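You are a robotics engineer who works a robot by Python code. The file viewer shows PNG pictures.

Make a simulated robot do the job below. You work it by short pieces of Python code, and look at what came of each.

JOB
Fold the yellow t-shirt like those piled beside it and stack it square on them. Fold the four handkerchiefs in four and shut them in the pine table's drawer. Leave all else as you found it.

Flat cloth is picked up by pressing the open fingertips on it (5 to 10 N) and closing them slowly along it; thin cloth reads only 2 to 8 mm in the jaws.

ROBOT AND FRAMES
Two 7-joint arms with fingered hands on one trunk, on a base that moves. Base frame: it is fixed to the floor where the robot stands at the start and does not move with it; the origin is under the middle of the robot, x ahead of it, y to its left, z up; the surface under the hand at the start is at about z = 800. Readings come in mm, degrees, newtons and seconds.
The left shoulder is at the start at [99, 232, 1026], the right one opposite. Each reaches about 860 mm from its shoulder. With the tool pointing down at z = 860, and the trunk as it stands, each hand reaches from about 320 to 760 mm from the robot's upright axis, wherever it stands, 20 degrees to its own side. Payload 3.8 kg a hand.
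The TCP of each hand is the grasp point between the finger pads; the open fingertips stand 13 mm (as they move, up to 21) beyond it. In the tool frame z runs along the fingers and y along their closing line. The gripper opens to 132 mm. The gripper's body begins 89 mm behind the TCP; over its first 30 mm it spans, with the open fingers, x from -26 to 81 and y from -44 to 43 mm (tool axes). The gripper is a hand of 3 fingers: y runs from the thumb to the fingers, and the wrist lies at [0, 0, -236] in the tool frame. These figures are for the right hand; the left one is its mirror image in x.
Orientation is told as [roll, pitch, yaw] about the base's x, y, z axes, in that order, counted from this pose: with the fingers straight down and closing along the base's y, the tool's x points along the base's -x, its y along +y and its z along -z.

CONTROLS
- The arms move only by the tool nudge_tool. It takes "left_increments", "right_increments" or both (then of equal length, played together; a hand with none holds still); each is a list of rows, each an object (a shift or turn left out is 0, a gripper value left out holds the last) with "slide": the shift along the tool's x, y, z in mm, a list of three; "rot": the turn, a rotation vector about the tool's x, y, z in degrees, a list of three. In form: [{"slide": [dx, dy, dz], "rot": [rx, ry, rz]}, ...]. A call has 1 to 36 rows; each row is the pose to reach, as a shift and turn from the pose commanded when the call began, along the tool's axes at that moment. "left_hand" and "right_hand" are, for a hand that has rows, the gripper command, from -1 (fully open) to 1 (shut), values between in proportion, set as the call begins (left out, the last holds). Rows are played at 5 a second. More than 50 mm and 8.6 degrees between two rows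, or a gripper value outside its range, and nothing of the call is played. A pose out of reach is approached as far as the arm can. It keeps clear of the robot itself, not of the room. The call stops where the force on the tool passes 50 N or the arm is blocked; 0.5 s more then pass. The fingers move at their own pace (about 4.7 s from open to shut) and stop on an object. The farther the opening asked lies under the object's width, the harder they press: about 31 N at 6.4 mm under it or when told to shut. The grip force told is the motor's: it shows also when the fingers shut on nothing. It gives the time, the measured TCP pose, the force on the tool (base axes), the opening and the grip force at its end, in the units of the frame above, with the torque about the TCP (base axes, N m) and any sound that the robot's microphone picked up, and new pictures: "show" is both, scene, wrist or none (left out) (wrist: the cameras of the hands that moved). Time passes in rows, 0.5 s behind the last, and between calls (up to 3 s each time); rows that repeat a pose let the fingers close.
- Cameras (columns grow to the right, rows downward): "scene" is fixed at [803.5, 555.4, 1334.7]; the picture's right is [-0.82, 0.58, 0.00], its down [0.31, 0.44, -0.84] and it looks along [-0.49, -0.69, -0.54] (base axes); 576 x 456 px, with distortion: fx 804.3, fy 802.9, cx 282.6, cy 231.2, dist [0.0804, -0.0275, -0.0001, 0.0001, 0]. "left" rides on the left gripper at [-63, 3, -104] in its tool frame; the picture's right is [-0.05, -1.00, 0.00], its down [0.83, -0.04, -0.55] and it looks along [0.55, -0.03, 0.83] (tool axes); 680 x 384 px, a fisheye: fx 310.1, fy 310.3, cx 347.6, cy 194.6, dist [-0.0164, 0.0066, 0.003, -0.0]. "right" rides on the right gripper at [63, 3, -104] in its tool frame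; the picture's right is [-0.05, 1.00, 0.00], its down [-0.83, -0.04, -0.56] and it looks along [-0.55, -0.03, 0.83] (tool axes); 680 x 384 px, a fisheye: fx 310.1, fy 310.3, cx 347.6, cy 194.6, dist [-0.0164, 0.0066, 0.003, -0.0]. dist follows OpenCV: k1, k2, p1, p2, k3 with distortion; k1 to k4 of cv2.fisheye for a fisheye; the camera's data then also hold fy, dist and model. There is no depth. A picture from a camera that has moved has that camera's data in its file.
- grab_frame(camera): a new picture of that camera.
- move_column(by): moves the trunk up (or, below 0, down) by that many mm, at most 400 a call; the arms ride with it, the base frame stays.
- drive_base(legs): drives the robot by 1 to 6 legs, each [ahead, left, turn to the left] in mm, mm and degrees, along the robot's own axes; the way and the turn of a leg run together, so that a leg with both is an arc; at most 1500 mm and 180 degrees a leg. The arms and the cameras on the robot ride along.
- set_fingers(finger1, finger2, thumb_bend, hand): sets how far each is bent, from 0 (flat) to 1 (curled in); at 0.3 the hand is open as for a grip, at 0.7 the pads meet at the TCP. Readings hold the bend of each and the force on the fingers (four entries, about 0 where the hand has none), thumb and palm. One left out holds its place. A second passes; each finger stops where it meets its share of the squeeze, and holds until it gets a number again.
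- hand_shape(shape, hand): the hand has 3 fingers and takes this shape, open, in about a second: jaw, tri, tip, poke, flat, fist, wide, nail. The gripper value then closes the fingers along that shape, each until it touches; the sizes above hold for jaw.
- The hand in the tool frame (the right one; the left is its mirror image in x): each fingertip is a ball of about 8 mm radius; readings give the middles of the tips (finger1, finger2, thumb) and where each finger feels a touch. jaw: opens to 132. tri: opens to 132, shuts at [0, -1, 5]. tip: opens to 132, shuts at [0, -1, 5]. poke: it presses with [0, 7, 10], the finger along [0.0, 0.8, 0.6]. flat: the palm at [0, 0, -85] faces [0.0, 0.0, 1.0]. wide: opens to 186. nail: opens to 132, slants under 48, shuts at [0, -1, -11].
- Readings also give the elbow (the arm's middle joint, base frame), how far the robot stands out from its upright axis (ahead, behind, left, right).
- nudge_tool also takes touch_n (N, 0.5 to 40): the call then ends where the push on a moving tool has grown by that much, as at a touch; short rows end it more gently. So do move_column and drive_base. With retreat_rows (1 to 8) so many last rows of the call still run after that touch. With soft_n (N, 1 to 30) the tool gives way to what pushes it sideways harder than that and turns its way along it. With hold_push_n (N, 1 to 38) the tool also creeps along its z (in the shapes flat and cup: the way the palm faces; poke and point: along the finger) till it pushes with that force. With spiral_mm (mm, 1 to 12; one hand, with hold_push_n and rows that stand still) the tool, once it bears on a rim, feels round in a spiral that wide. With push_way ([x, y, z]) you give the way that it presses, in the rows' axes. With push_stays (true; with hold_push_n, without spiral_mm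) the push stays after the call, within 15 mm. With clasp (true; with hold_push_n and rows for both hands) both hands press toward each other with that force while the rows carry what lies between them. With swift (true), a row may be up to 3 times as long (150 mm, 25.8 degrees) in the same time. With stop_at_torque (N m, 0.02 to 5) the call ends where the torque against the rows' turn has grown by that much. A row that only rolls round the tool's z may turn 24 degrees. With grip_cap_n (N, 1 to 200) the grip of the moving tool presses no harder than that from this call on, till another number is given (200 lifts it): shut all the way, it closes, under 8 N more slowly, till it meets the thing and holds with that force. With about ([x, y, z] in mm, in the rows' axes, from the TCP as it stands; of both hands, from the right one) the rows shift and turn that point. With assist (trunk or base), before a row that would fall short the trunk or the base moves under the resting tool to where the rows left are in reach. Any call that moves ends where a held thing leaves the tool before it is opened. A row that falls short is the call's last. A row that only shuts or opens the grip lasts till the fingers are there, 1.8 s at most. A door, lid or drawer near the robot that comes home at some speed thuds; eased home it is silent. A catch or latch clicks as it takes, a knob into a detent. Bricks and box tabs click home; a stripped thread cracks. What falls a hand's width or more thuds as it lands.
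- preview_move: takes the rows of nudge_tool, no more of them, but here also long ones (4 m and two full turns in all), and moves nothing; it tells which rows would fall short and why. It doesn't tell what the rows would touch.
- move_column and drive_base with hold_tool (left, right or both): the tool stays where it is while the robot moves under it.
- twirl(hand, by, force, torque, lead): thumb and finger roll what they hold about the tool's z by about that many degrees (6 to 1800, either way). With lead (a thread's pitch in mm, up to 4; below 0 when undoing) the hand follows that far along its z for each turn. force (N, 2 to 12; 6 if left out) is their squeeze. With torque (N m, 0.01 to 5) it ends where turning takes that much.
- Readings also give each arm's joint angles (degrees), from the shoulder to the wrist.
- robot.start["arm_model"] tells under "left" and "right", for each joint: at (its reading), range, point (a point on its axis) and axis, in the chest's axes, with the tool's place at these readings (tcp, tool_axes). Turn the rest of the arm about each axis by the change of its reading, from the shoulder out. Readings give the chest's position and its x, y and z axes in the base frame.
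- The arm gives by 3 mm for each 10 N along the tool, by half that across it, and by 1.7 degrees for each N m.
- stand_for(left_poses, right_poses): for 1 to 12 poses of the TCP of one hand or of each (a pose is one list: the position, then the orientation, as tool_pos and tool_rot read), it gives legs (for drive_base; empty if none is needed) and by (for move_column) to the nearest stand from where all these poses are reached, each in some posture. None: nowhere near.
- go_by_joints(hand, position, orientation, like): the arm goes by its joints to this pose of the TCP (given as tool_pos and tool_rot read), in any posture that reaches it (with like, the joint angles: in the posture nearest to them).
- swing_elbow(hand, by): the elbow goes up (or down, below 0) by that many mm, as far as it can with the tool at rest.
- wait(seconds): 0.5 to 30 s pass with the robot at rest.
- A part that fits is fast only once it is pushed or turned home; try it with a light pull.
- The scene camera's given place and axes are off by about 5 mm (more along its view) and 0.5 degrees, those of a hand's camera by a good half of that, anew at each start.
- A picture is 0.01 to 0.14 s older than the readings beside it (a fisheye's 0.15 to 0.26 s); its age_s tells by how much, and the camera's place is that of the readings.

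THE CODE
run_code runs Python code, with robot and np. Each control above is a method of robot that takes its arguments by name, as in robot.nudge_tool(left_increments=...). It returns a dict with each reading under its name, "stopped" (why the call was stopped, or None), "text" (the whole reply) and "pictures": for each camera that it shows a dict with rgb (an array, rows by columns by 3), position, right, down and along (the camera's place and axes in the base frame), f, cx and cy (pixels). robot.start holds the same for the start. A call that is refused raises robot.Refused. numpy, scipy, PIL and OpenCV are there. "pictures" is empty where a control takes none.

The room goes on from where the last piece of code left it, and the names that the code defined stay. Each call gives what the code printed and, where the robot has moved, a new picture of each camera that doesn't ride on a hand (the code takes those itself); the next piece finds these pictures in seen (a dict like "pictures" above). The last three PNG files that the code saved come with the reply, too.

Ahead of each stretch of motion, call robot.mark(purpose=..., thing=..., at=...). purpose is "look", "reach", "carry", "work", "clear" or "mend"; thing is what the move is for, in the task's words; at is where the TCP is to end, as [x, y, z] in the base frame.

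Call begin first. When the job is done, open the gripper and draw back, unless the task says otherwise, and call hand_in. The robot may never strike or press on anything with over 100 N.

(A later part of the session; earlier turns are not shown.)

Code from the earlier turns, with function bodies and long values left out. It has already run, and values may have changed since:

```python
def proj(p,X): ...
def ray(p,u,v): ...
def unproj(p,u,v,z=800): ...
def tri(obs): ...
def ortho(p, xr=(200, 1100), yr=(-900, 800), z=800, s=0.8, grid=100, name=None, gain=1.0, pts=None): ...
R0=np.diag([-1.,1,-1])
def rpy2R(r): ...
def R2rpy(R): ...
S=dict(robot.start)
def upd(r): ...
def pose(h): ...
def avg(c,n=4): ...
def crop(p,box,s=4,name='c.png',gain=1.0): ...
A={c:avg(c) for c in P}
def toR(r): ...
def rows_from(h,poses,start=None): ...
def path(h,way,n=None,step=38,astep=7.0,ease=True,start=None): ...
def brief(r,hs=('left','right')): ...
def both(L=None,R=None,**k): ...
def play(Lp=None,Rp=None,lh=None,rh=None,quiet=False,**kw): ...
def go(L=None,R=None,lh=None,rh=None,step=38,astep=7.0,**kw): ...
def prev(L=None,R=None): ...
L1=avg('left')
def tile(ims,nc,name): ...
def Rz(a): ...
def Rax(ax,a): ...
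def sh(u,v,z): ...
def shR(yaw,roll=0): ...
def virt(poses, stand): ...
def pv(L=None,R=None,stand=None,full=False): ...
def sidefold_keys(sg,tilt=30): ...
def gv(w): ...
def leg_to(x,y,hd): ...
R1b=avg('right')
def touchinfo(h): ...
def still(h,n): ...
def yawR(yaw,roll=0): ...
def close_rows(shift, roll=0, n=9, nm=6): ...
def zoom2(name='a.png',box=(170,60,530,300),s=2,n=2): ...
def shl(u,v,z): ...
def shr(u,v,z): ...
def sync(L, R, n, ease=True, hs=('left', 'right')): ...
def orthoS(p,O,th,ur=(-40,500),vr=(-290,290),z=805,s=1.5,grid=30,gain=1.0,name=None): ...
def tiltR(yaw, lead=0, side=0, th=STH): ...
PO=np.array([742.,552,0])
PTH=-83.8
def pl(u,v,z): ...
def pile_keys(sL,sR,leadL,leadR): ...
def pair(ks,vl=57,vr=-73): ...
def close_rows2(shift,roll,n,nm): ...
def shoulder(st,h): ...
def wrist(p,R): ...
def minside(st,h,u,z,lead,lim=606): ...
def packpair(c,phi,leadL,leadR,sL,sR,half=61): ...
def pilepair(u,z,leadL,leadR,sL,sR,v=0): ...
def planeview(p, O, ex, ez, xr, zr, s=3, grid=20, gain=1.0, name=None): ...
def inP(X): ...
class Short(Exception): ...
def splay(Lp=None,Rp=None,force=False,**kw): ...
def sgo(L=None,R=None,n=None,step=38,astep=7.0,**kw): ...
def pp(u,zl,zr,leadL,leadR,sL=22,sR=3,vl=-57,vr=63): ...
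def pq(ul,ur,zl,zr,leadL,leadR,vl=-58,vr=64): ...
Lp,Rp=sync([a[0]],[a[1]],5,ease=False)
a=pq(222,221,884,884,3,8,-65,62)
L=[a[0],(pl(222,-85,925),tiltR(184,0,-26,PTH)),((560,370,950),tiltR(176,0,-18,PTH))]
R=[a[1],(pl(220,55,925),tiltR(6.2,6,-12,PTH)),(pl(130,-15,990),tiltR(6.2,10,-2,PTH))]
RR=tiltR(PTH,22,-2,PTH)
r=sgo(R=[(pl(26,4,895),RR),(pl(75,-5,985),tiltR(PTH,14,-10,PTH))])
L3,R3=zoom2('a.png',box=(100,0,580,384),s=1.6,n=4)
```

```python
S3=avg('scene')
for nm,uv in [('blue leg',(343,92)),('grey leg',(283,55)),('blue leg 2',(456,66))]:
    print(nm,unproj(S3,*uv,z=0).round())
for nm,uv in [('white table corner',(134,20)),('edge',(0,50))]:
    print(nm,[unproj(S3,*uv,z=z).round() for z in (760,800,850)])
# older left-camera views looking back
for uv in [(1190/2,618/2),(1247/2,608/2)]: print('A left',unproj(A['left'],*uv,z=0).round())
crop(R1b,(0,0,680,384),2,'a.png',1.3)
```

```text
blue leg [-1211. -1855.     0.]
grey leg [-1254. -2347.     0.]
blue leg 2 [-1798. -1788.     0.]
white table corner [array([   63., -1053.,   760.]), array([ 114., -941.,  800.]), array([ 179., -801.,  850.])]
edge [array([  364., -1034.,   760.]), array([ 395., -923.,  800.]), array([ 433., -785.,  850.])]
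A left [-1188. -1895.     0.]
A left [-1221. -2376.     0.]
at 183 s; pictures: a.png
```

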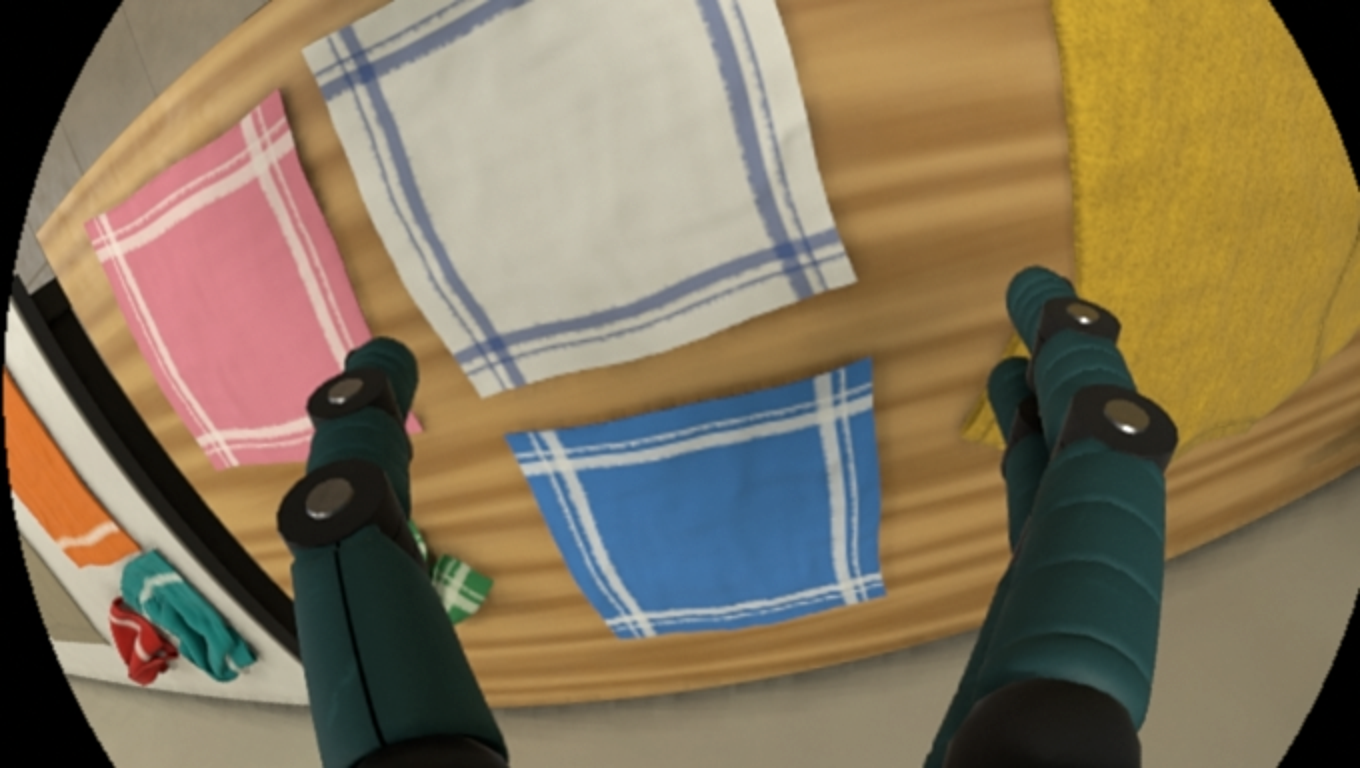

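```python
def rob(x,y,z):
    b=S['robot x, y, heading']; return np.array([b[0],b[1],0])+Rz(b[2])@np.array([x,y,z],float)
def extra(r): print([l for l in r['text'].split('\n') if not l.startswith(('left','right','chest','trunk','time'))])
def drive(x,y,hd,**k):
    r=upd(robot.drive_base(legs=[leg_to(x,y,hd)],**k)); brief(r); extra(r); return r
robot.mark(purpose='look',thing="pine table's drawer",at=[110,-230,930])
r=drive(-220,-300,-6)
hd=S['robot x, y, heading'][2]
r=sgo([(rob(345,110,930),tiltR(hd+165,-8,0,hd))],[(rob(480,-150,980),tiltR(hd-90,0,0,hd))],lh=gv(36),rh=gv(36))
L3=avg('left',4);R3=avg('right',2)
crop(L3,(0,0,680,384),2,'a.png',1.4); crop(R3,(0,0,680,384),2,'b.png',1.3)
```

```text
t 188.4 stopped None
  left [253.8, -490.6, 949.9] [-3.5, 17.6, 149.3] F [0.2, 0.3, 0.0] w 30.7 gf 0.1 elb [182.1, -168.2, 1172.8] q [148.3, 28.0, -83.9, 85.4, -80.1, 83.4, 155.6]
  right [466.8, -476.1, 984.8] [9.9, 14.0, -109.7] F [0.0, 0.2, -0.3] w 108.5 gf 0.0 elb [150.8, -633.9, 1119.0] q [134.1, 44.5, -72.9, 50.0, 98.4, -90.2, 51.7]
['robot x, y, heading: [-219.1, -306.3, -6.3]', 'stands out: [780.0, 290.0, 300.0, 360.0]']
t 190.7 stopped None
  left [135.6, -234.7, 929.8] [-2.0, 7.7, 158.5] F [0.3, 0.0, -0.2] w 36.0 gf 0.1 elb [144.9, 65.1, 1184.1] q [148.8, 70.6, -81.7, 137.3, -65.1, 83.9, 172.3]
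  right [241.5, -508.7, 980.1] [0.1, 0.1, -96.5] F [-0.3, 0.1, -0.2] w 35.0 gf 0.1 elb [82.2, -748.9, 1134.0] q [134.1, 68.4, -69.9, 102.7, 112.8, -103.7, 68.5]
at 191 s; pictures: scene, a.png, b.png
```

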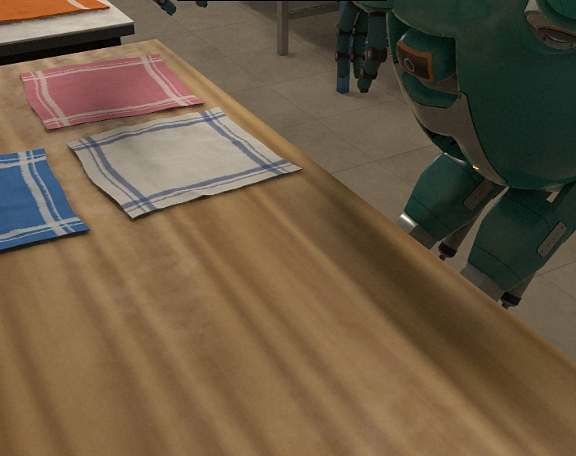

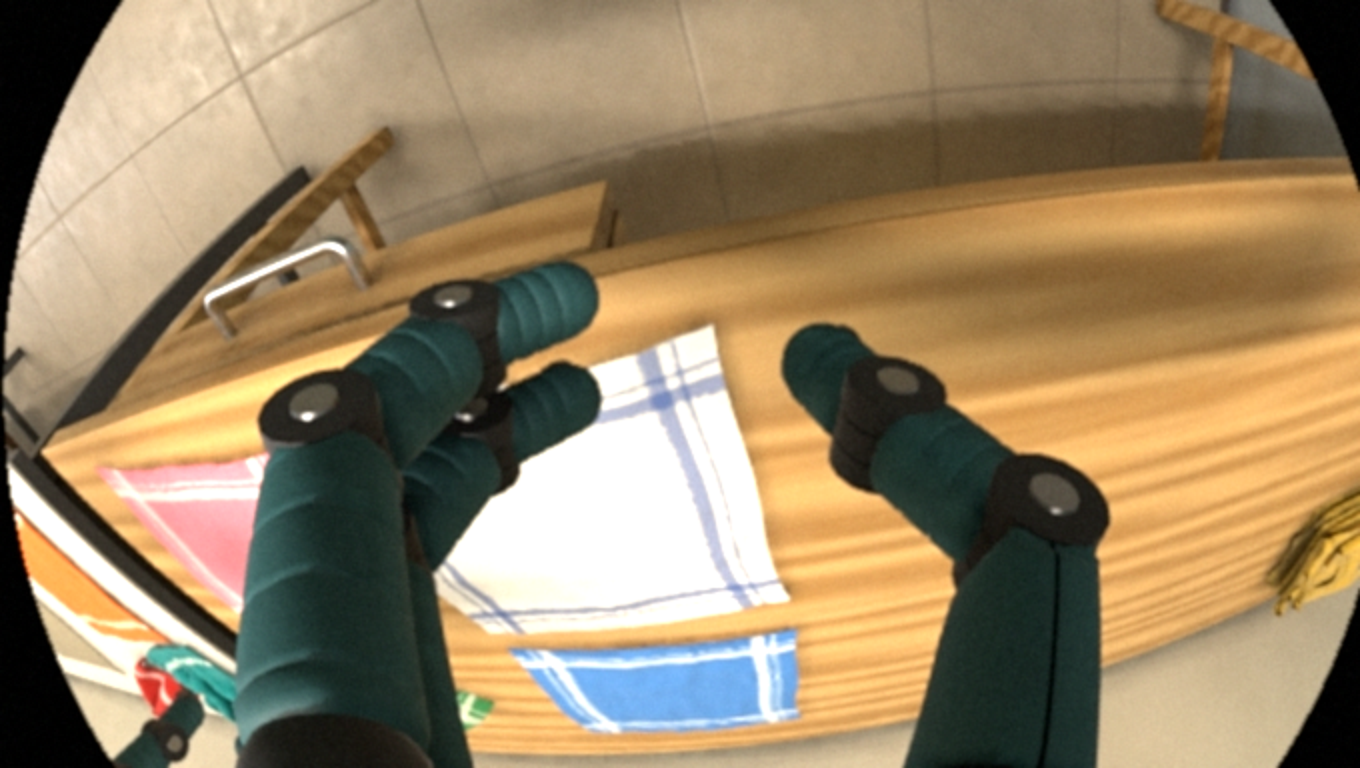

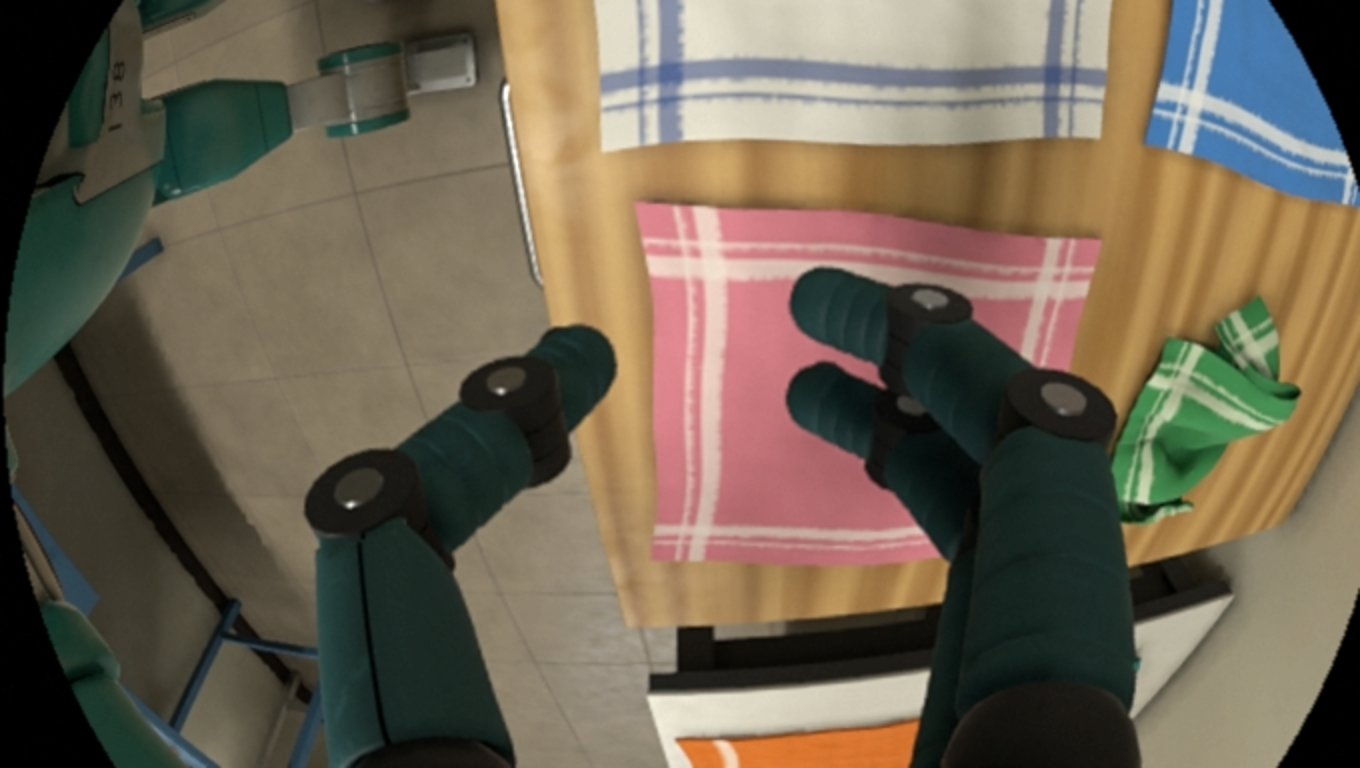

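```python
Ld,Rd=L3,R3
print('bend L',tri([(Ld,338/2,245/2),(Rd,506/2,90/2)]))
print('bend R',tri([(Ld,211/2,299/2),(Rd,538/2,276/2)]))
print('table corner',tri([(Ld,43/2,447/2),(Rd,627/2,626/2)]))
print('pink corner',tri([(Ld,97/2,468/2),(Rd,652/2,560/2)]))
print('white far R',tri([(Ld,490/2,633/2),(Rd,1101/2,137/2)]))
for uv in [(500,0),(545,290),(627,626),(1295,515)]: print('edge R',unproj(Rd,uv[0]/2,uv[1]/2,802).round())
for uv in [(43,447),(340,345),(620,272),(900,215),(1300,176)]: print('edge L',unproj(Ld,uv[0]/2,uv[1]/2,802).round())
TTH=-6.0
TO=np.array([158.,-530,0])
planeview(Ld,TO+Rz(TTH)@[15,0,0],Rz(TTH)@[0,-1,0],[0,0,1],(-350,350),(600,830),s=2,gain=1.4,name='a.png')
ortho(Rd,xr=(80,860),yr=(-920,-420),z=803,s=1.5,grid=50,name='b.png',gain=1.3)
```

```text
bend L (array([ 138.31182899, -459.57290645,  715.88351529]), [np.float64(2.3158271167615205), np.float64(2.3158271167613798)])
bend R (array([ 125.811086  , -583.23156586,  719.64790322]), [np.float64(0.14443423651624668), np.float64(0.14443423651625822)])
table corner (array([ 125.94190407, -863.32586005,  789.32368416]), [np.float64(0.9557487115760588), np.float64(0.9557487115761851)])
pink corner (array([ 167.91541979, -771.41389713,  798.85056709]), [np.float64(1.0265619405067254), np.float64(1.0265619405066477)])
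white far R (array([ 453.61177598, -514.39056265,  802.32182982]), [np.float64(1.950857386946296), np.float64(1.9508573869461379)])
edge R [ 170. -415.  802.]
edge R [ 156. -561.  802.]
edge R [ 130. -847.  802.]
edge R [ 837. -904.  802.]
edge L [ 123. -826.  802.]
edge L [ 164. -424.  802.]
edge L [ 179. -277.  802.]
edge L [ 189. -160.  802.]
edge L [215.  92. 802.]
at 191 s; pictures: a.png, b.png
```

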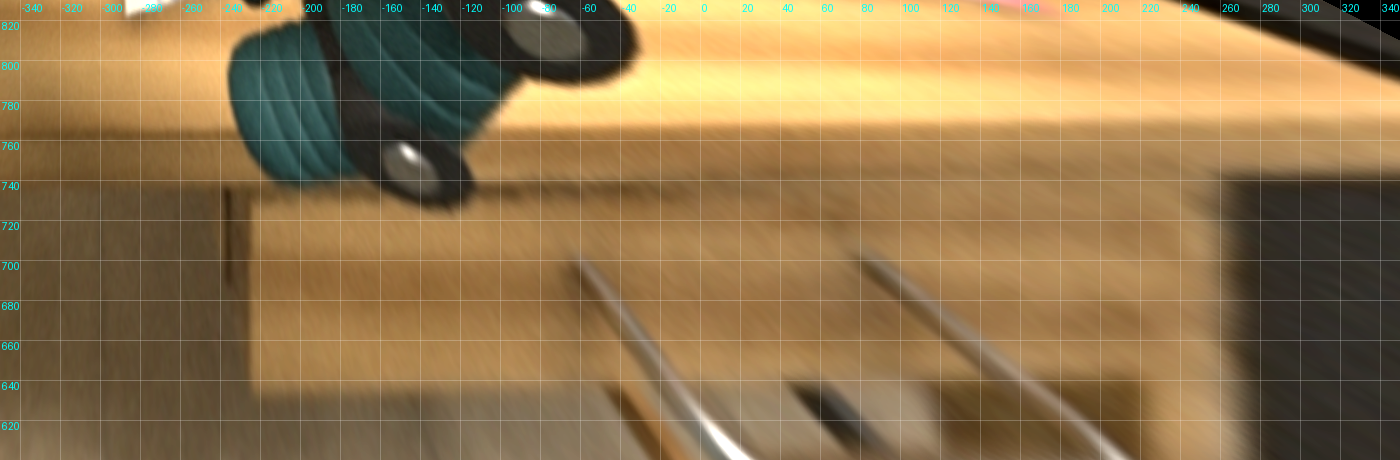

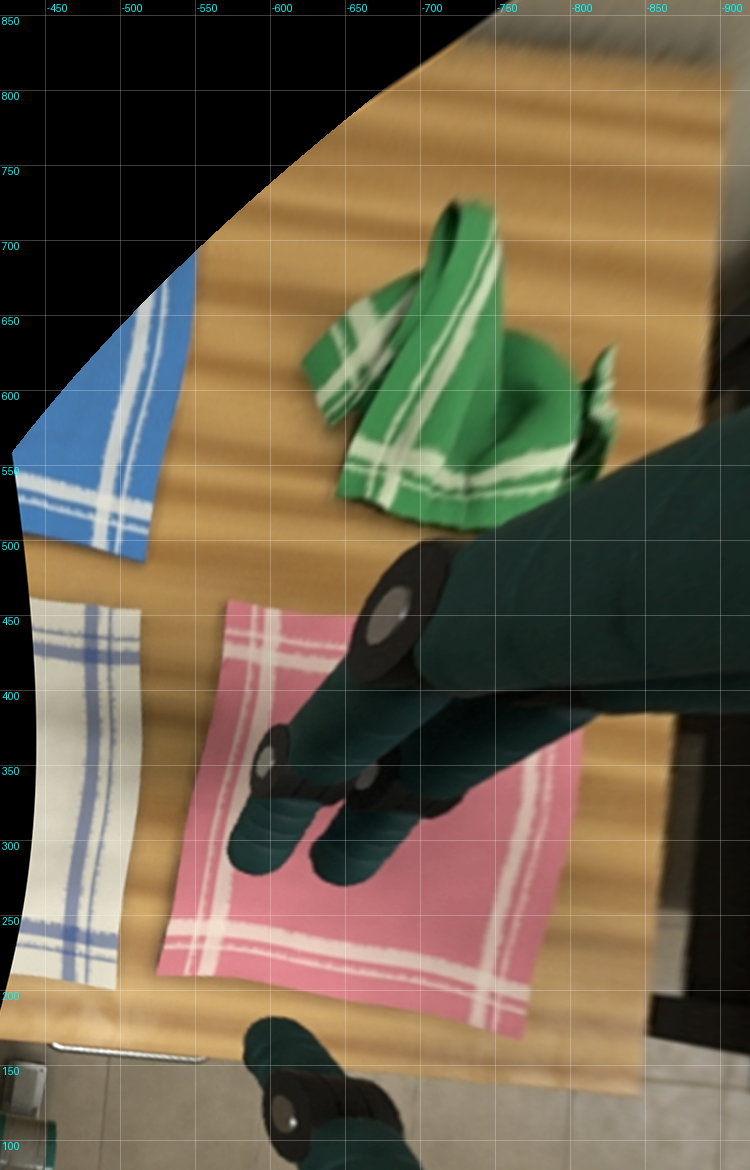

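```python
class Fr:
    def __init__(s,x,y,th): s.O=np.array([x,y,0.]); s.th=th
    def p(s,u,v,z): return s.O+Rz(s.th)@np.array([u,v,z],float)
    def inv(s,X):
        X=np.asarray(X,float); X=np.r_[X,0][:3]; return Rz(-s.th)@(X-s.O)
    def R(s,yaw,lead=0,side=0): return tiltR(s.th+yaw,lead,side,s.th)
def level(R,deg=1.1): return R@Rax([1,0,0],-deg)   # lowers the thumb to the height of the finger tips
Rt=level(R0); print('thumb z',(Rt@[0,-28,3.8])[2],'finger z',(Rt@[0,28,4.9])[2])
def views(F,z=803,ur=(-50,300),vr=(-175,175),s=1.45,name='c.png',scene=True,n=3,grid=25):
    global L3,R3,S3
    L3=avg('left',n);R3=avg('right',n)
    ims=[orthoS(L3,F.O,F.th,ur=ur,vr=vr,z=z,s=s,grid=grid),orthoS(R3,F.O,F.th,ur=ur,vr=vr,z=z,s=s,grid=grid,gain=1.25)]
    if scene:
        S3=avg('scene',n); ims.append(orthoS(S3,F.O,F.th,ur=ur,vr=vr,z=z,s=s,grid=grid,gain=1.35))
    tile(ims,len(ims),name)
FW=Fr(207,-370,-3.3)
robot.mark(purpose='reach',thing='white handkerchief, far corners',at=[float(x) for x in FW.p(236,103,880)])
r=drive(-125,-350,-4)
r=sgo([(FW.p(236,103,880),FW.R(90))],[(FW.p(236,-103,880),FW.R(-90))],lh=gv(40),rh=gv(40))
views(FW)
```

```text
thumb z -4.336828093253558 finger z -4.361568602204747
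t 192.2 stopped None
  left [226.8, -264.4, 929.5] [-2.1, 7.5, 160.7] F [0.6, 0.2, -0.3] w 36.0 gf 0.0 elb [224.2, 35.0, 1184.1] q [148.7, 70.6, -81.7, 137.2, -65.1, 84.0, 172.2]
  right [343.3, -533.7, 979.6] [-0.1, 0.1, -94.3] F [-0.2, 0.2, 0.0] w 36.0 gf 0.2 elb [193.0, -780.1, 1134.0] q [134.1, 68.3, -70.0, 102.6, 112.8, -103.7, 68.4]
['robot x, y, heading: [-123.9, -346.2, -4.1]', 'stands out: [540.0, 290.0, 470.0, 470.0]']
t 195.2 stopped None
  left [448.2, -280.5, 880.2] [0.2, -0.1, 86.8] F [-0.2, 0.3, -0.5] w 39.4 gf 0.1 elb [290.1, -28.1, 1102.0] q [129.9, 55.4, -82.3, 86.2, -75.5, 91.5, 60.2]
  right [436.5, -486.5, 880.0] [-0.3, 0.1, -93.4] F [-0.3, 0.2, 0.3] w 39.7 gf 0.2 elb [248.8, -715.9, 1082.9] q [125.7, 52.8, -75.1, 84.3, 100.5, -95.6, 59.6]
at 195 s; pictures: scene, c.png
```

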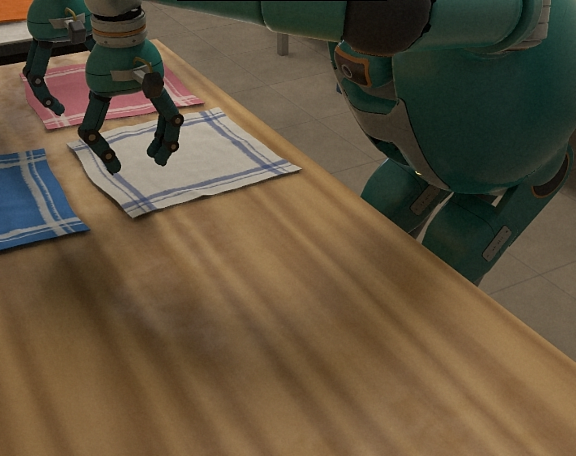

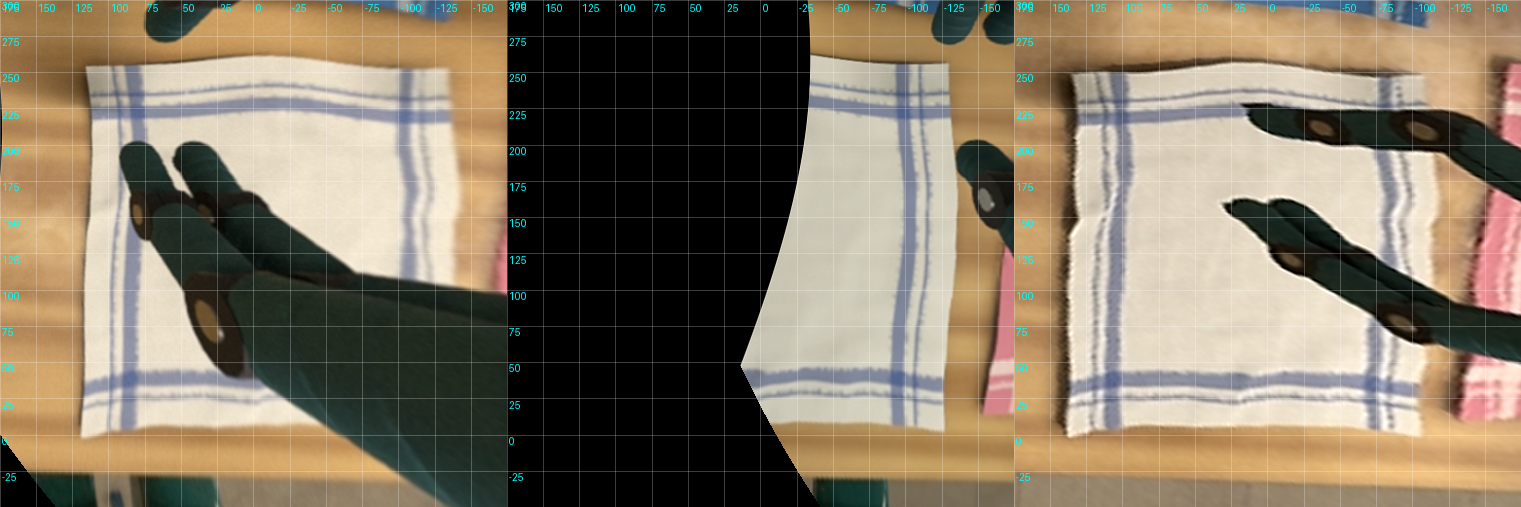

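```python
def press_close(G,inner,w=40,push=7,cap=12,rolls=None,zpre=823,shift=None):
    """G: {hand:(xy pos,R)}; inner: {hand: base direction toward the cloth}"""
    W={h:[(np.r_[G[h][0][:2],zpre],G[h][1])] for h in G}
    r=sgo(W.get('left'),W.get('right'),step=24,quiet=True,n=4)
    r=upd(robot.nudge_tool(**{h+'_increments':still(h,5) for h in G},hold_push_n=push))
    for h in G: print(' pressed',h,S[h+'_tool_pos'],S[h+'_ft_force'],S[h+'_moment'],S[h+'_finger forces'])
    nm=max(2,int(round(w/6.7))); a={}
    for h in G:
        sg=np.sign(np.dot(inner[h],G[h][1][:,1]))
        sft=(w/2-4) if shift is None else shift
        a[h+'_increments']=close_rows2(sg*sft,0 if rolls is None else rolls[h],nm+3,nm); a[h+'_hand']=1
    r=upd(robot.nudge_tool(**a,hold_push_n=push-1,grip_cap_n=cap)); brief(r,list(G))
    return r
def ud(F,s=1): return s*(Rz(F.th)@np.array([1.,0,0]))
def vd(F,s=1): return s*(Rz(F.th)@np.array([0,1.,0]))
robot.mark(purpose='work',thing='white handkerchief: pinch the far corners',at=[float(x) for x in FW.p(223,92,815)])
press_close({'left':(FW.p(239,92,0),level(FW.R(90))),'right':(FW.p(241,-105,0),level(FW.R(-90)))},{'left':ud(FW,-1),'right':ud(FW,-1)})
robot.mark(purpose='work',thing='white handkerchief: fold in half',at=[float(x) for x in FW.p(26,95,828)])
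r=sgo([(FW.p(212,92,852),FW.R(90,-4))],[(FW.p(214,-105,853),FW.R(-90,-4))],n=4)
L3,R3=zoom2('a.png',box=(100,0,580,384),s=1.6,n=2)
```

```text
pressed left [450.8, -292.5, 814.3] [-0.2, 1.3, 8.2] [0.0, -0.03, -0.02] [0.0, 0.0, 0.0, 0.0, 3.6, 0.0]
 pressed right [441.6, -488.3, 815.8] [-0.9, 0.3, 7.4] [-0.01, 0.21, 0.01] [0.0, 0.0, 0.0, 0.1, 7.1, 0.0]
t 199.9 stopped None
  left [435.2, -291.8, 816.0] [0.4, 0.2, 86.9] F [0.2, 1.6, 9.0] w 0.0 gf 4.9 elb [296.0, -28.9, 1075.0] q [125.0, 54.2, -84.9, 90.7, -79.2, 84.5, 64.1]
  right [424.5, -487.1, 817.5] [1.2, 0.0, -93.4] F [-1.8, -0.1, 8.4] w 0.0 gf 11.5 elb [247.1, -729.9, 1054.9] q [120.3, 54.2, -77.7, 91.5, 95.7, -88.4, 63.4]
t 201.3 stopped None
  left [424.3, -290.0, 847.2] [-3.4, -0.1, 86.5] F [0.0, -1.1, -0.4] w 0.0 gf 11.5 elb [287.9, -17.0, 1094.1] q [128.1, 57.1, -83.6, 97.1, -80.4, 85.6, 68.2]
  right [416.4, -487.5, 849.1] [4.2, 0.0, -93.1] F [-0.3, 1.1, -0.3] w 0.0 gf 11.9 elb [240.0, -739.1, 1072.1] q [122.8, 56.7, -75.9, 96.5, 95.4, -89.9, 66.4]
at 201 s; pictures: scene, a.png
```

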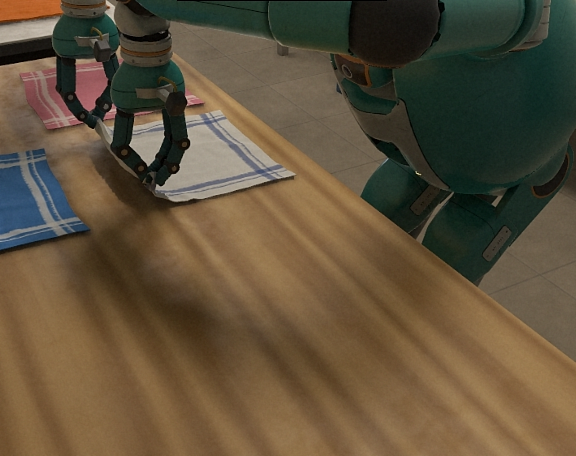

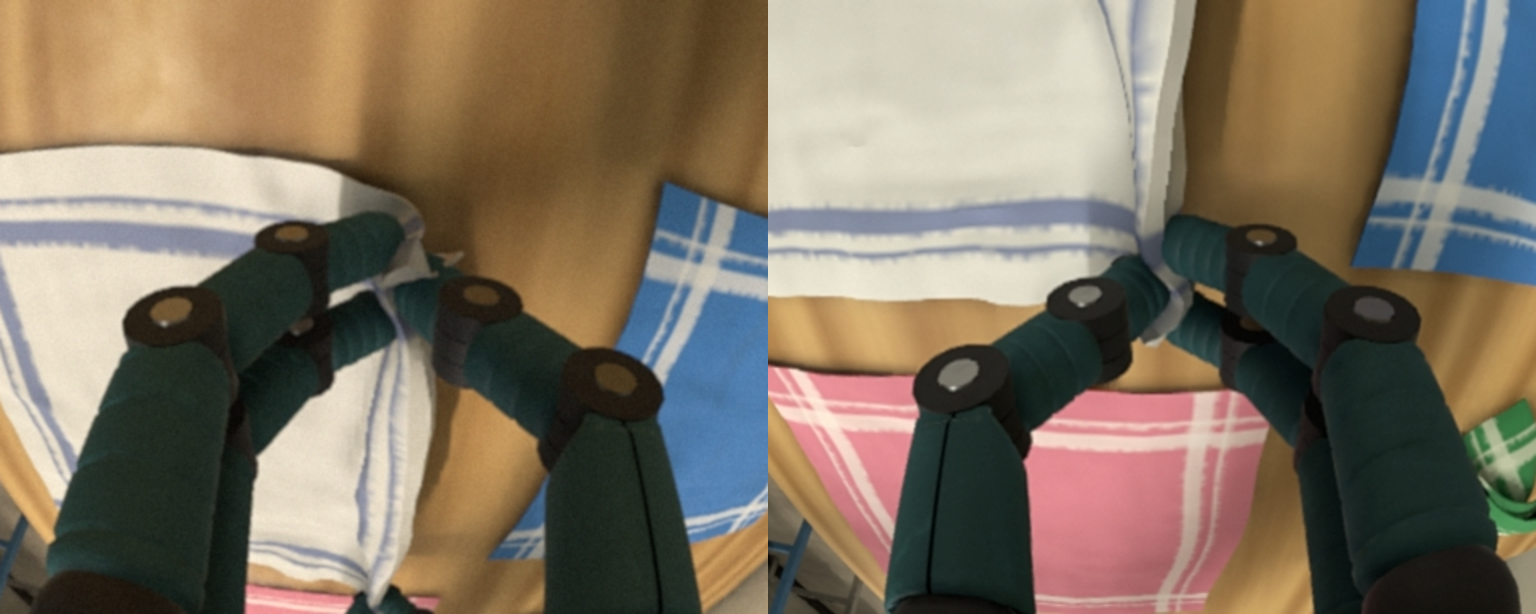

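```python
ks=[(185,880,-7),(135,893,-12),(80,872,-18)]
r=sgo([(FW.p(u,94,z),FW.R(90,a)) for u,z,a in ks],[(FW.p(u+2,-104,z+1),FW.R(-90,a)) for u,z,a in ks],n=8)
views(FW,ur=(-50,200))
```

```text
t 203.4 stopped None
  left [292.5, -280.3, 871.6] [-18.3, 0.2, 86.4] F [0.0, -0.1, 0.0] w 0.0 gf 12.3 elb [261.0, 19.1, 1132.0] q [135.1, 65.5, -81.5, 137.1, -89.7, 84.7, 102.3]
  right [282.3, -478.8, 872.2] [18.2, 0.2, -93.2] F [0.2, 0.9, 0.0] w 0.0 gf 12.2 elb [210.0, -773.8, 1102.9] q [127.5, 65.5, -72.9, 136.7, 89.1, -89.8, 99.5]
at 203 s; pictures: scene, c.png
```

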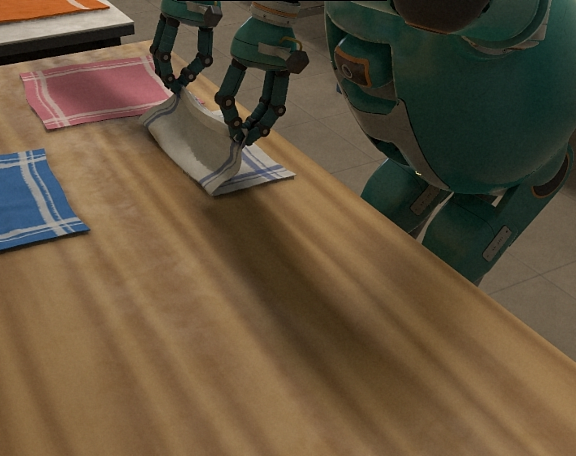

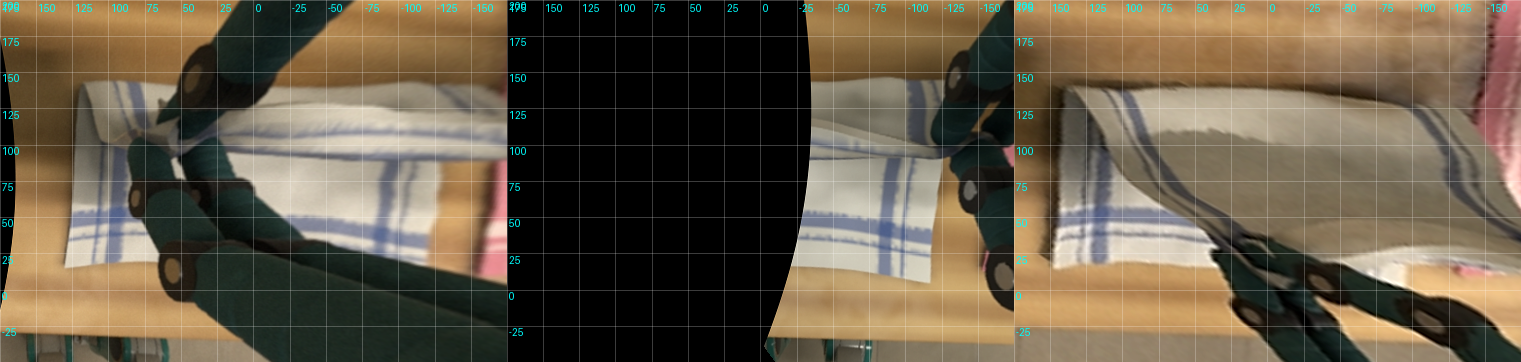

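```python
def land(F,Lxy,Rxy,d,yaws=(90,-90),lead=20,z=827,back=26,up=880):
    """set down at Lxy/Rxy (frame F), travelling along d*u; release; draw forward and up"""
    def P_(du,zz,a): 
        return ((F.p(Lxy[0]+d*du,Lxy[1],zz),F.R(yaws[0],d*a)) if Lxy else None,(F.p(Rxy[0]+d*du,Rxy[1],zz+1.5),F.R(yaws[1],d*a)) if Rxy else None)
    def run(ks,n,**kw):
        q=[P_(*k) for k in ks]
        return sgo([a[0] for a in q] if Lxy else None,[a[1] for a in q] if Rxy else None,n=n,quiet=True,**kw)
    run([(-10,z+16,lead),(0,z,lead)],5)
    g={}
    if Lxy: g['lh']=gv(24)
    if Rxy: g['rh']=gv(24)
    run([(3,z+2,lead-5)],5,**g)
    r=run([(back*0.6,z+7,lead*0.4),(back,z+20,0),(back,up,0)],7)
    brief(r,[h for h,x in(('left',Lxy),('right',Rxy)) if x])
q=[(FW.p(43,105,827),FW.R(90,-14))],[(FW.p(35,-92,828),FW.R(-90,-14))]
pv(L=q[0]+[(FW.p(17,105,850),FW.R(90,0))],R=q[1]+[(FW.p(9,-92,850),FW.R(-90,0))],full=True)
land(FW,(43,105),(35,-92),-1,lead=14)
views(FW,ur=(-50,200),z=805)
crop(S3,(120,80,340,230),5,'a.png',1.3)
```

```text
None every row is in reach
t 208.0 stopped None
  left [229.7, -265.5, 880.2] [0.0, 0.0, 86.9] F [0.0, 0.2, -0.4] w 25.1 gf 0.0 elb [253.0, 32.9, 1131.0] q [134.3, 68.2, -77.5, 134.9, -68.8, 85.2, 96.7]
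  right [209.9, -462.1, 881.5] [0.1, 0.0, -93.2] F [-0.2, 0.1, -0.5] w 24.5 gf 0.2 elb [217.1, -761.0, 1109.2] q [128.9, 62.9, -69.8, 134.0, 109.9, -89.8, 100.0]
at 208 s; pictures: scene, c.png, a.png
```

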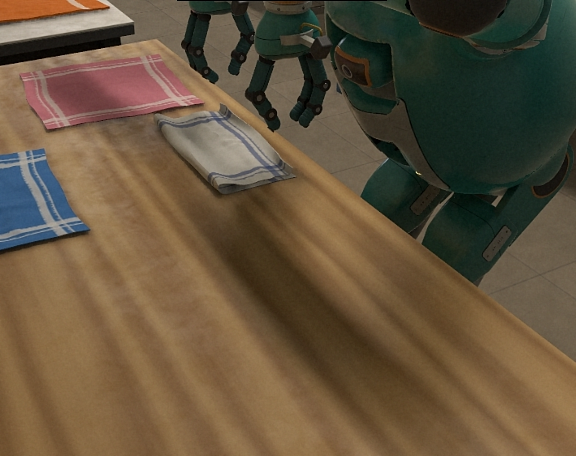

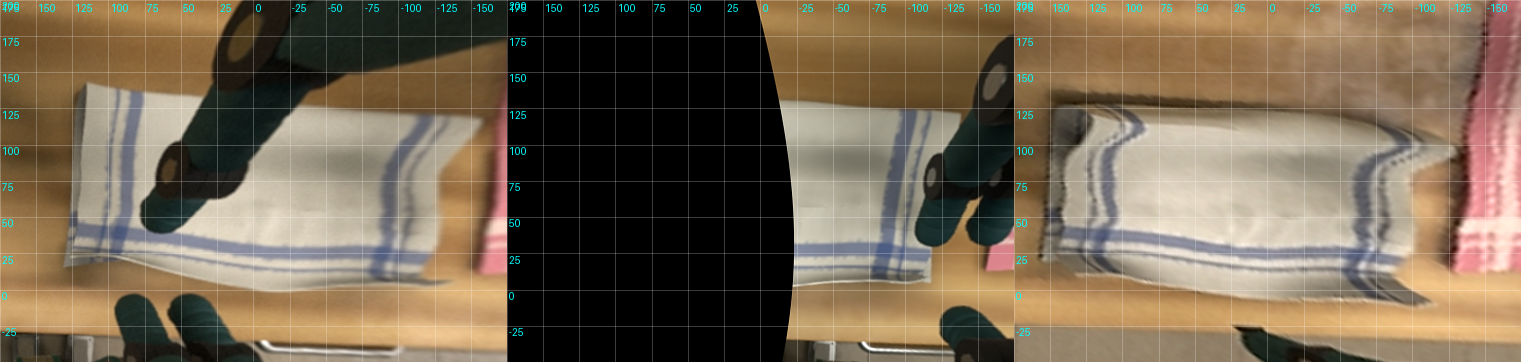

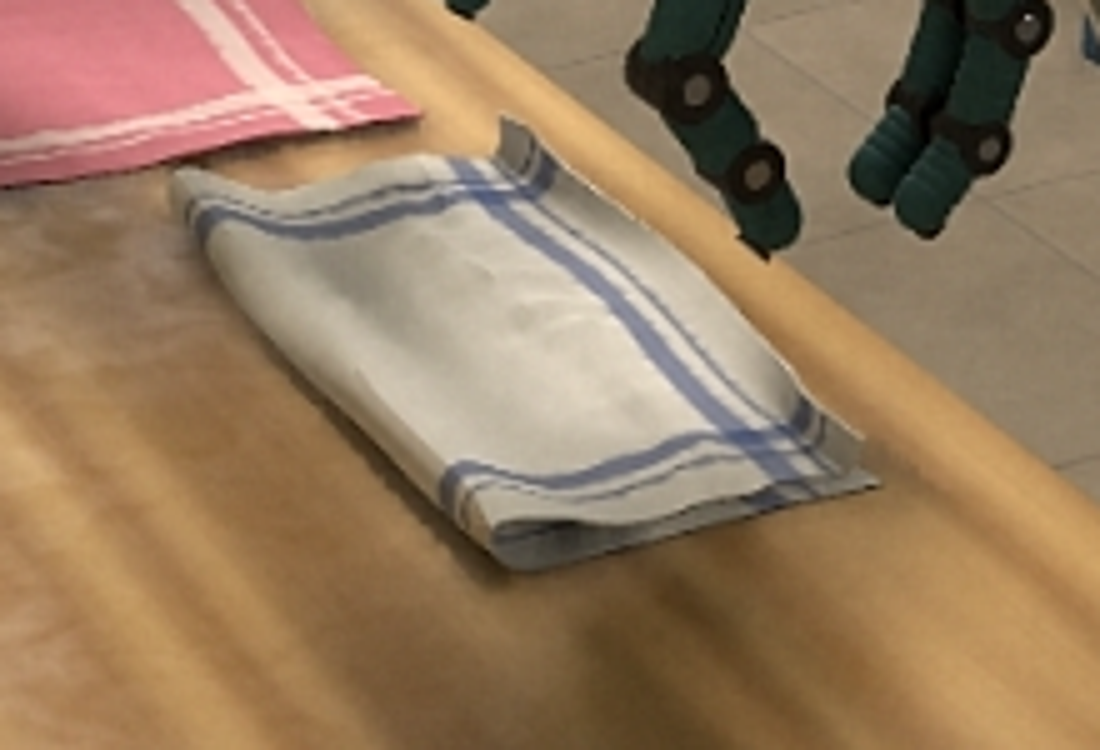

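```python
robot.mark(purpose='work',thing='white handkerchief: smooth the fold',at=[float(x) for x in FW.p(74,85,816)])
r=sgo([(FW.p(72,85,860),FW.R(87)),(FW.p(74,85,822),level(FW.R(87)))],[(FW.p(60,-78,860),FW.R(-93)),(FW.p(62,-78,823),level(FW.R(-93)))],n=9,lh=gv(72),rh=gv(72),quiet=True)
r=upd(robot.nudge_tool(left_increments=still('left',4),right_increments=still('right',4),hold_push_n=4)); brief(r)
r=upd(robot.nudge_tool(left_increments=still('left',6),right_increments=still('right',6),hold_push_n=3,left_hand=gv(104),right_hand=gv(104))); brief(r)
r=sgo([(FW.p(74,85,880),FW.R(87))],[(FW.p(62,-78,880),FW.R(-93))],n=4,quiet=True)
views(FW,ur=(-50,200),z=805)
crop(S3,(120,80,340,230),5,'a.png',1.3)
```

```text
t 211.6 stopped None
  left [285.9, -289.8, 815.7] [1.0, 0.1, 83.2] F [0.1, 0.0, 0.1] w 71.0 gf 0.0 elb [280.0, 7.0, 1089.0] q [126.1, 61.4, -83.1, 124.1, -79.5, 81.8, 86.8]
  right [264.4, -450.8, 818.5] [1.1, 0.2, -96.4] F [-0.2, 0.5, 0.9] w 71.3 gf 0.2 elb [234.9, -749.0, 1067.1] q [121.3, 58.4, -75.6, 126.3, 96.9, -86.9, 97.4]
t 213.9 stopped None
  left [286.9, -290.2, 813.8] [0.4, 0.0, 83.7] F [0.7, 0.2, 4.8] w 103.8 gf 0.0 elb [281.1, 5.8, 1088.1] q [126.0, 61.2, -83.3, 124.3, -80.4, 81.8, 87.7]
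  right [264.9, -451.5, 815.5] [0.9, 0.2, -96.4] F [0.7, -0.1, 2.8] w 103.8 gf 0.1 elb [234.9, -750.3, 1064.0] q [120.8, 58.4, -75.8, 126.1, 96.6, -86.7, 97.1]
at 215 s; pictures: scene, c.png, a.png
```

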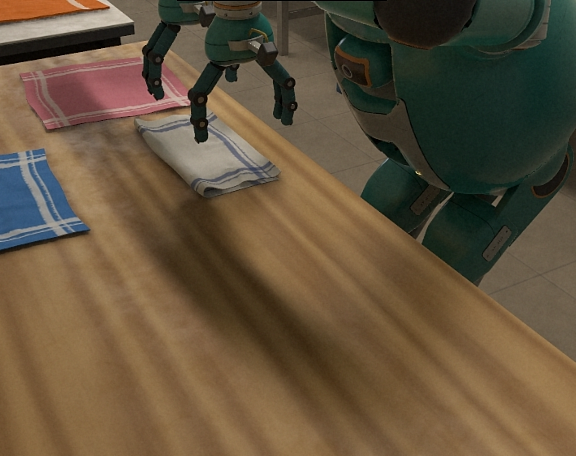

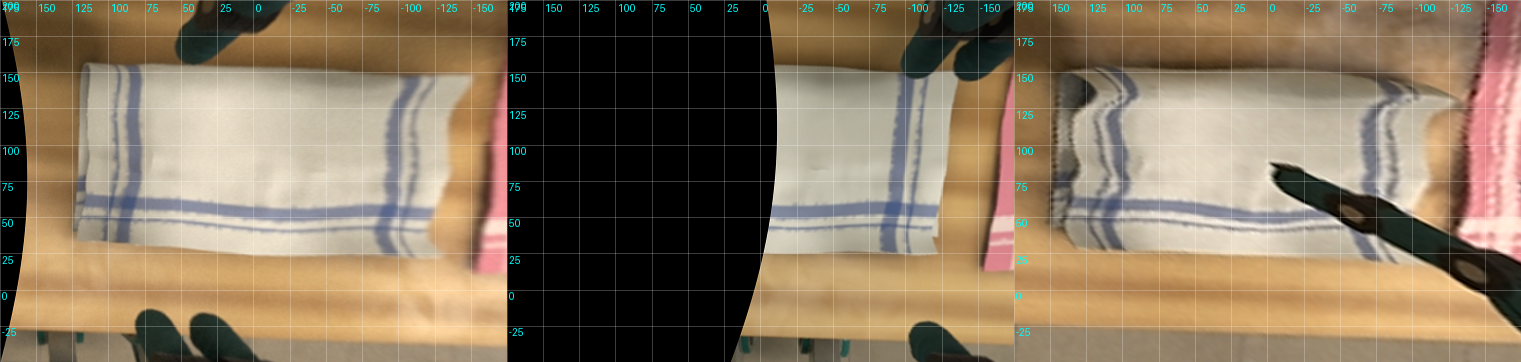

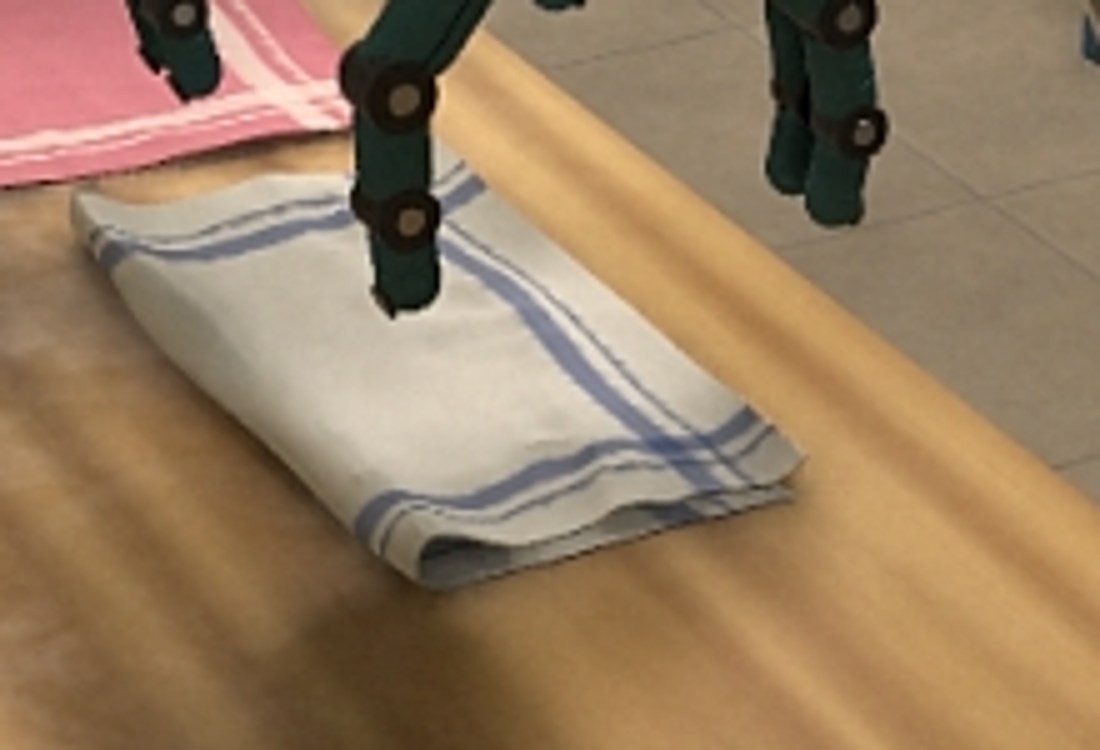

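```python
robot.mark(purpose='reach',thing='white handkerchief, left end',at=[float(x) for x in FW.p(85,107,815)])
r=sgo([(FW.p(85,107,868),FW.R(-1))],[((330,-740,900),tiltR(-98))],lh=gv(40),rh=gv(40))
views(FW,ur=(-20,200),z=805,scene=False,s=2.1)
```

```text
t 218.8 stopped None
  left [298.6, -267.4, 868.0] [-0.1, -0.2, -4.3] F [-0.1, 0.2, -0.3] w 40.3 gf 0.0 elb [267.9, 30.0, 1088.8] q [123.6, 65.7, -71.4, 122.9, -75.6, 91.4, -4.5]
  right [330.7, -740.2, 901.6] [0.0, -0.4, -97.8] F [-0.1, 0.0, -0.1] w 40.6 gf 0.0 elb [72.0, -882.0, 1094.0] q [113.7, 96.3, -67.0, 106.3, 105.1, -97.3, 42.4]
at 219 s; pictures: scene, c.png
```

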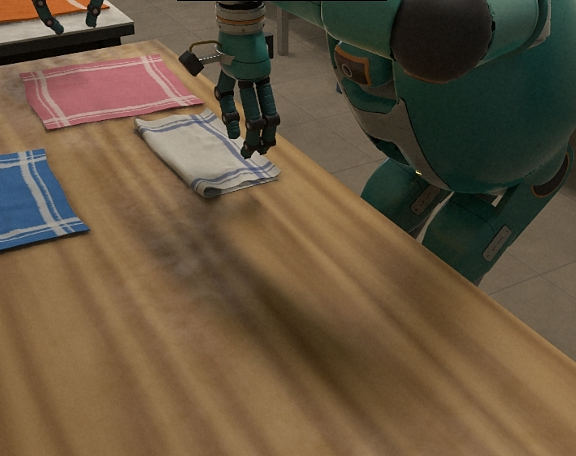

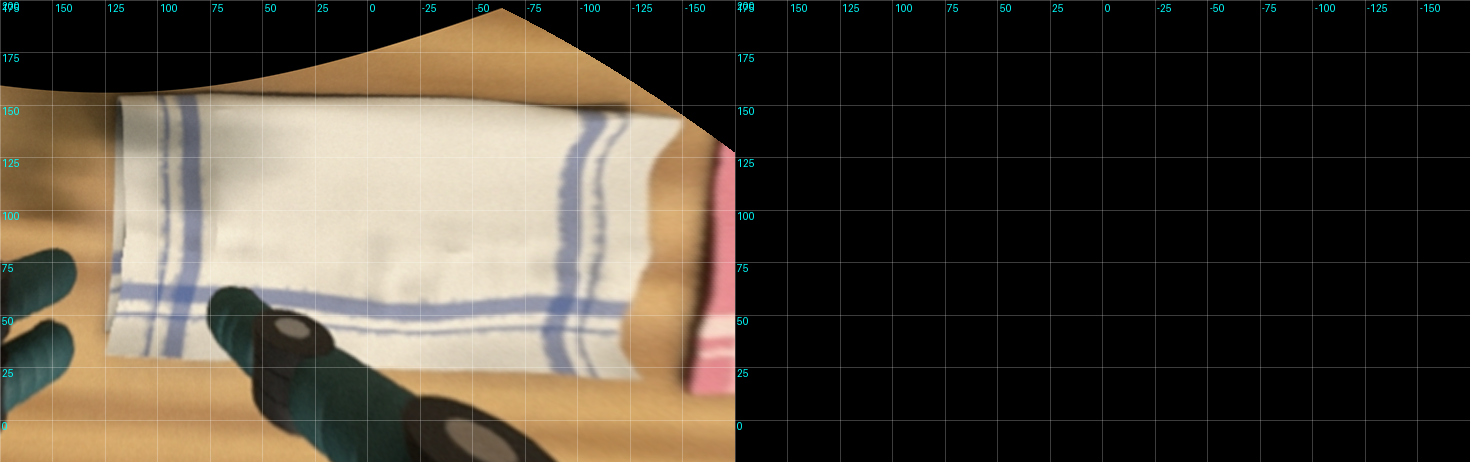

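```python
robot.mark(purpose='work',thing='white handkerchief: fold in four',at=[float(x) for x in FW.p(80,-100,830)])
press_close({'left':(FW.p(88,107,0),level(FW.R(-2.5),0.3))},{'left':vd(FW,-1)})
r=sgo([(FW.p(88,80,855),FW.R(-2.5,0,-5)),(FW.p(87,50,880),FW.R(-3,0,-10))],n=5)
L3=avg('left',2);S3=avg('scene',3)
tile([crop(L3,(130,40,630,340),1.5),crop(S3,(120,70,340,230),3.2,gain=1.3)],2,'a.png')
```

```text
pressed left [301.2, -269.0, 814.1] [-0.4, -0.2, 7.0] [-0.27, -0.03, 0.0] [0.0, 0.0, 0.0, 0.1, 0.0, 0.1]
t 223.7 stopped None
  left [299.1, -283.8, 815.5] [0.2, -0.5, -5.5] F [0.7, 2.6, 8.2] w 0.0 gf 6.5 elb [281.9, 14.0, 1059.0] q [118.3, 61.0, -74.3, 123.0, -83.6, 88.2, -2.7]
t 225.6 stopped None
  left [297.0, -326.1, 876.0] [10.3, 1.1, -6.2] F [-0.4, 0.4, -0.6] w 0.0 gf 11.8 elb [301.9, -69.9, 1096.2] q [129.0, 47.4, -74.2, 110.8, -75.0, 101.3, 0.3]
at 226 s; pictures: scene, c.png, a.png
```

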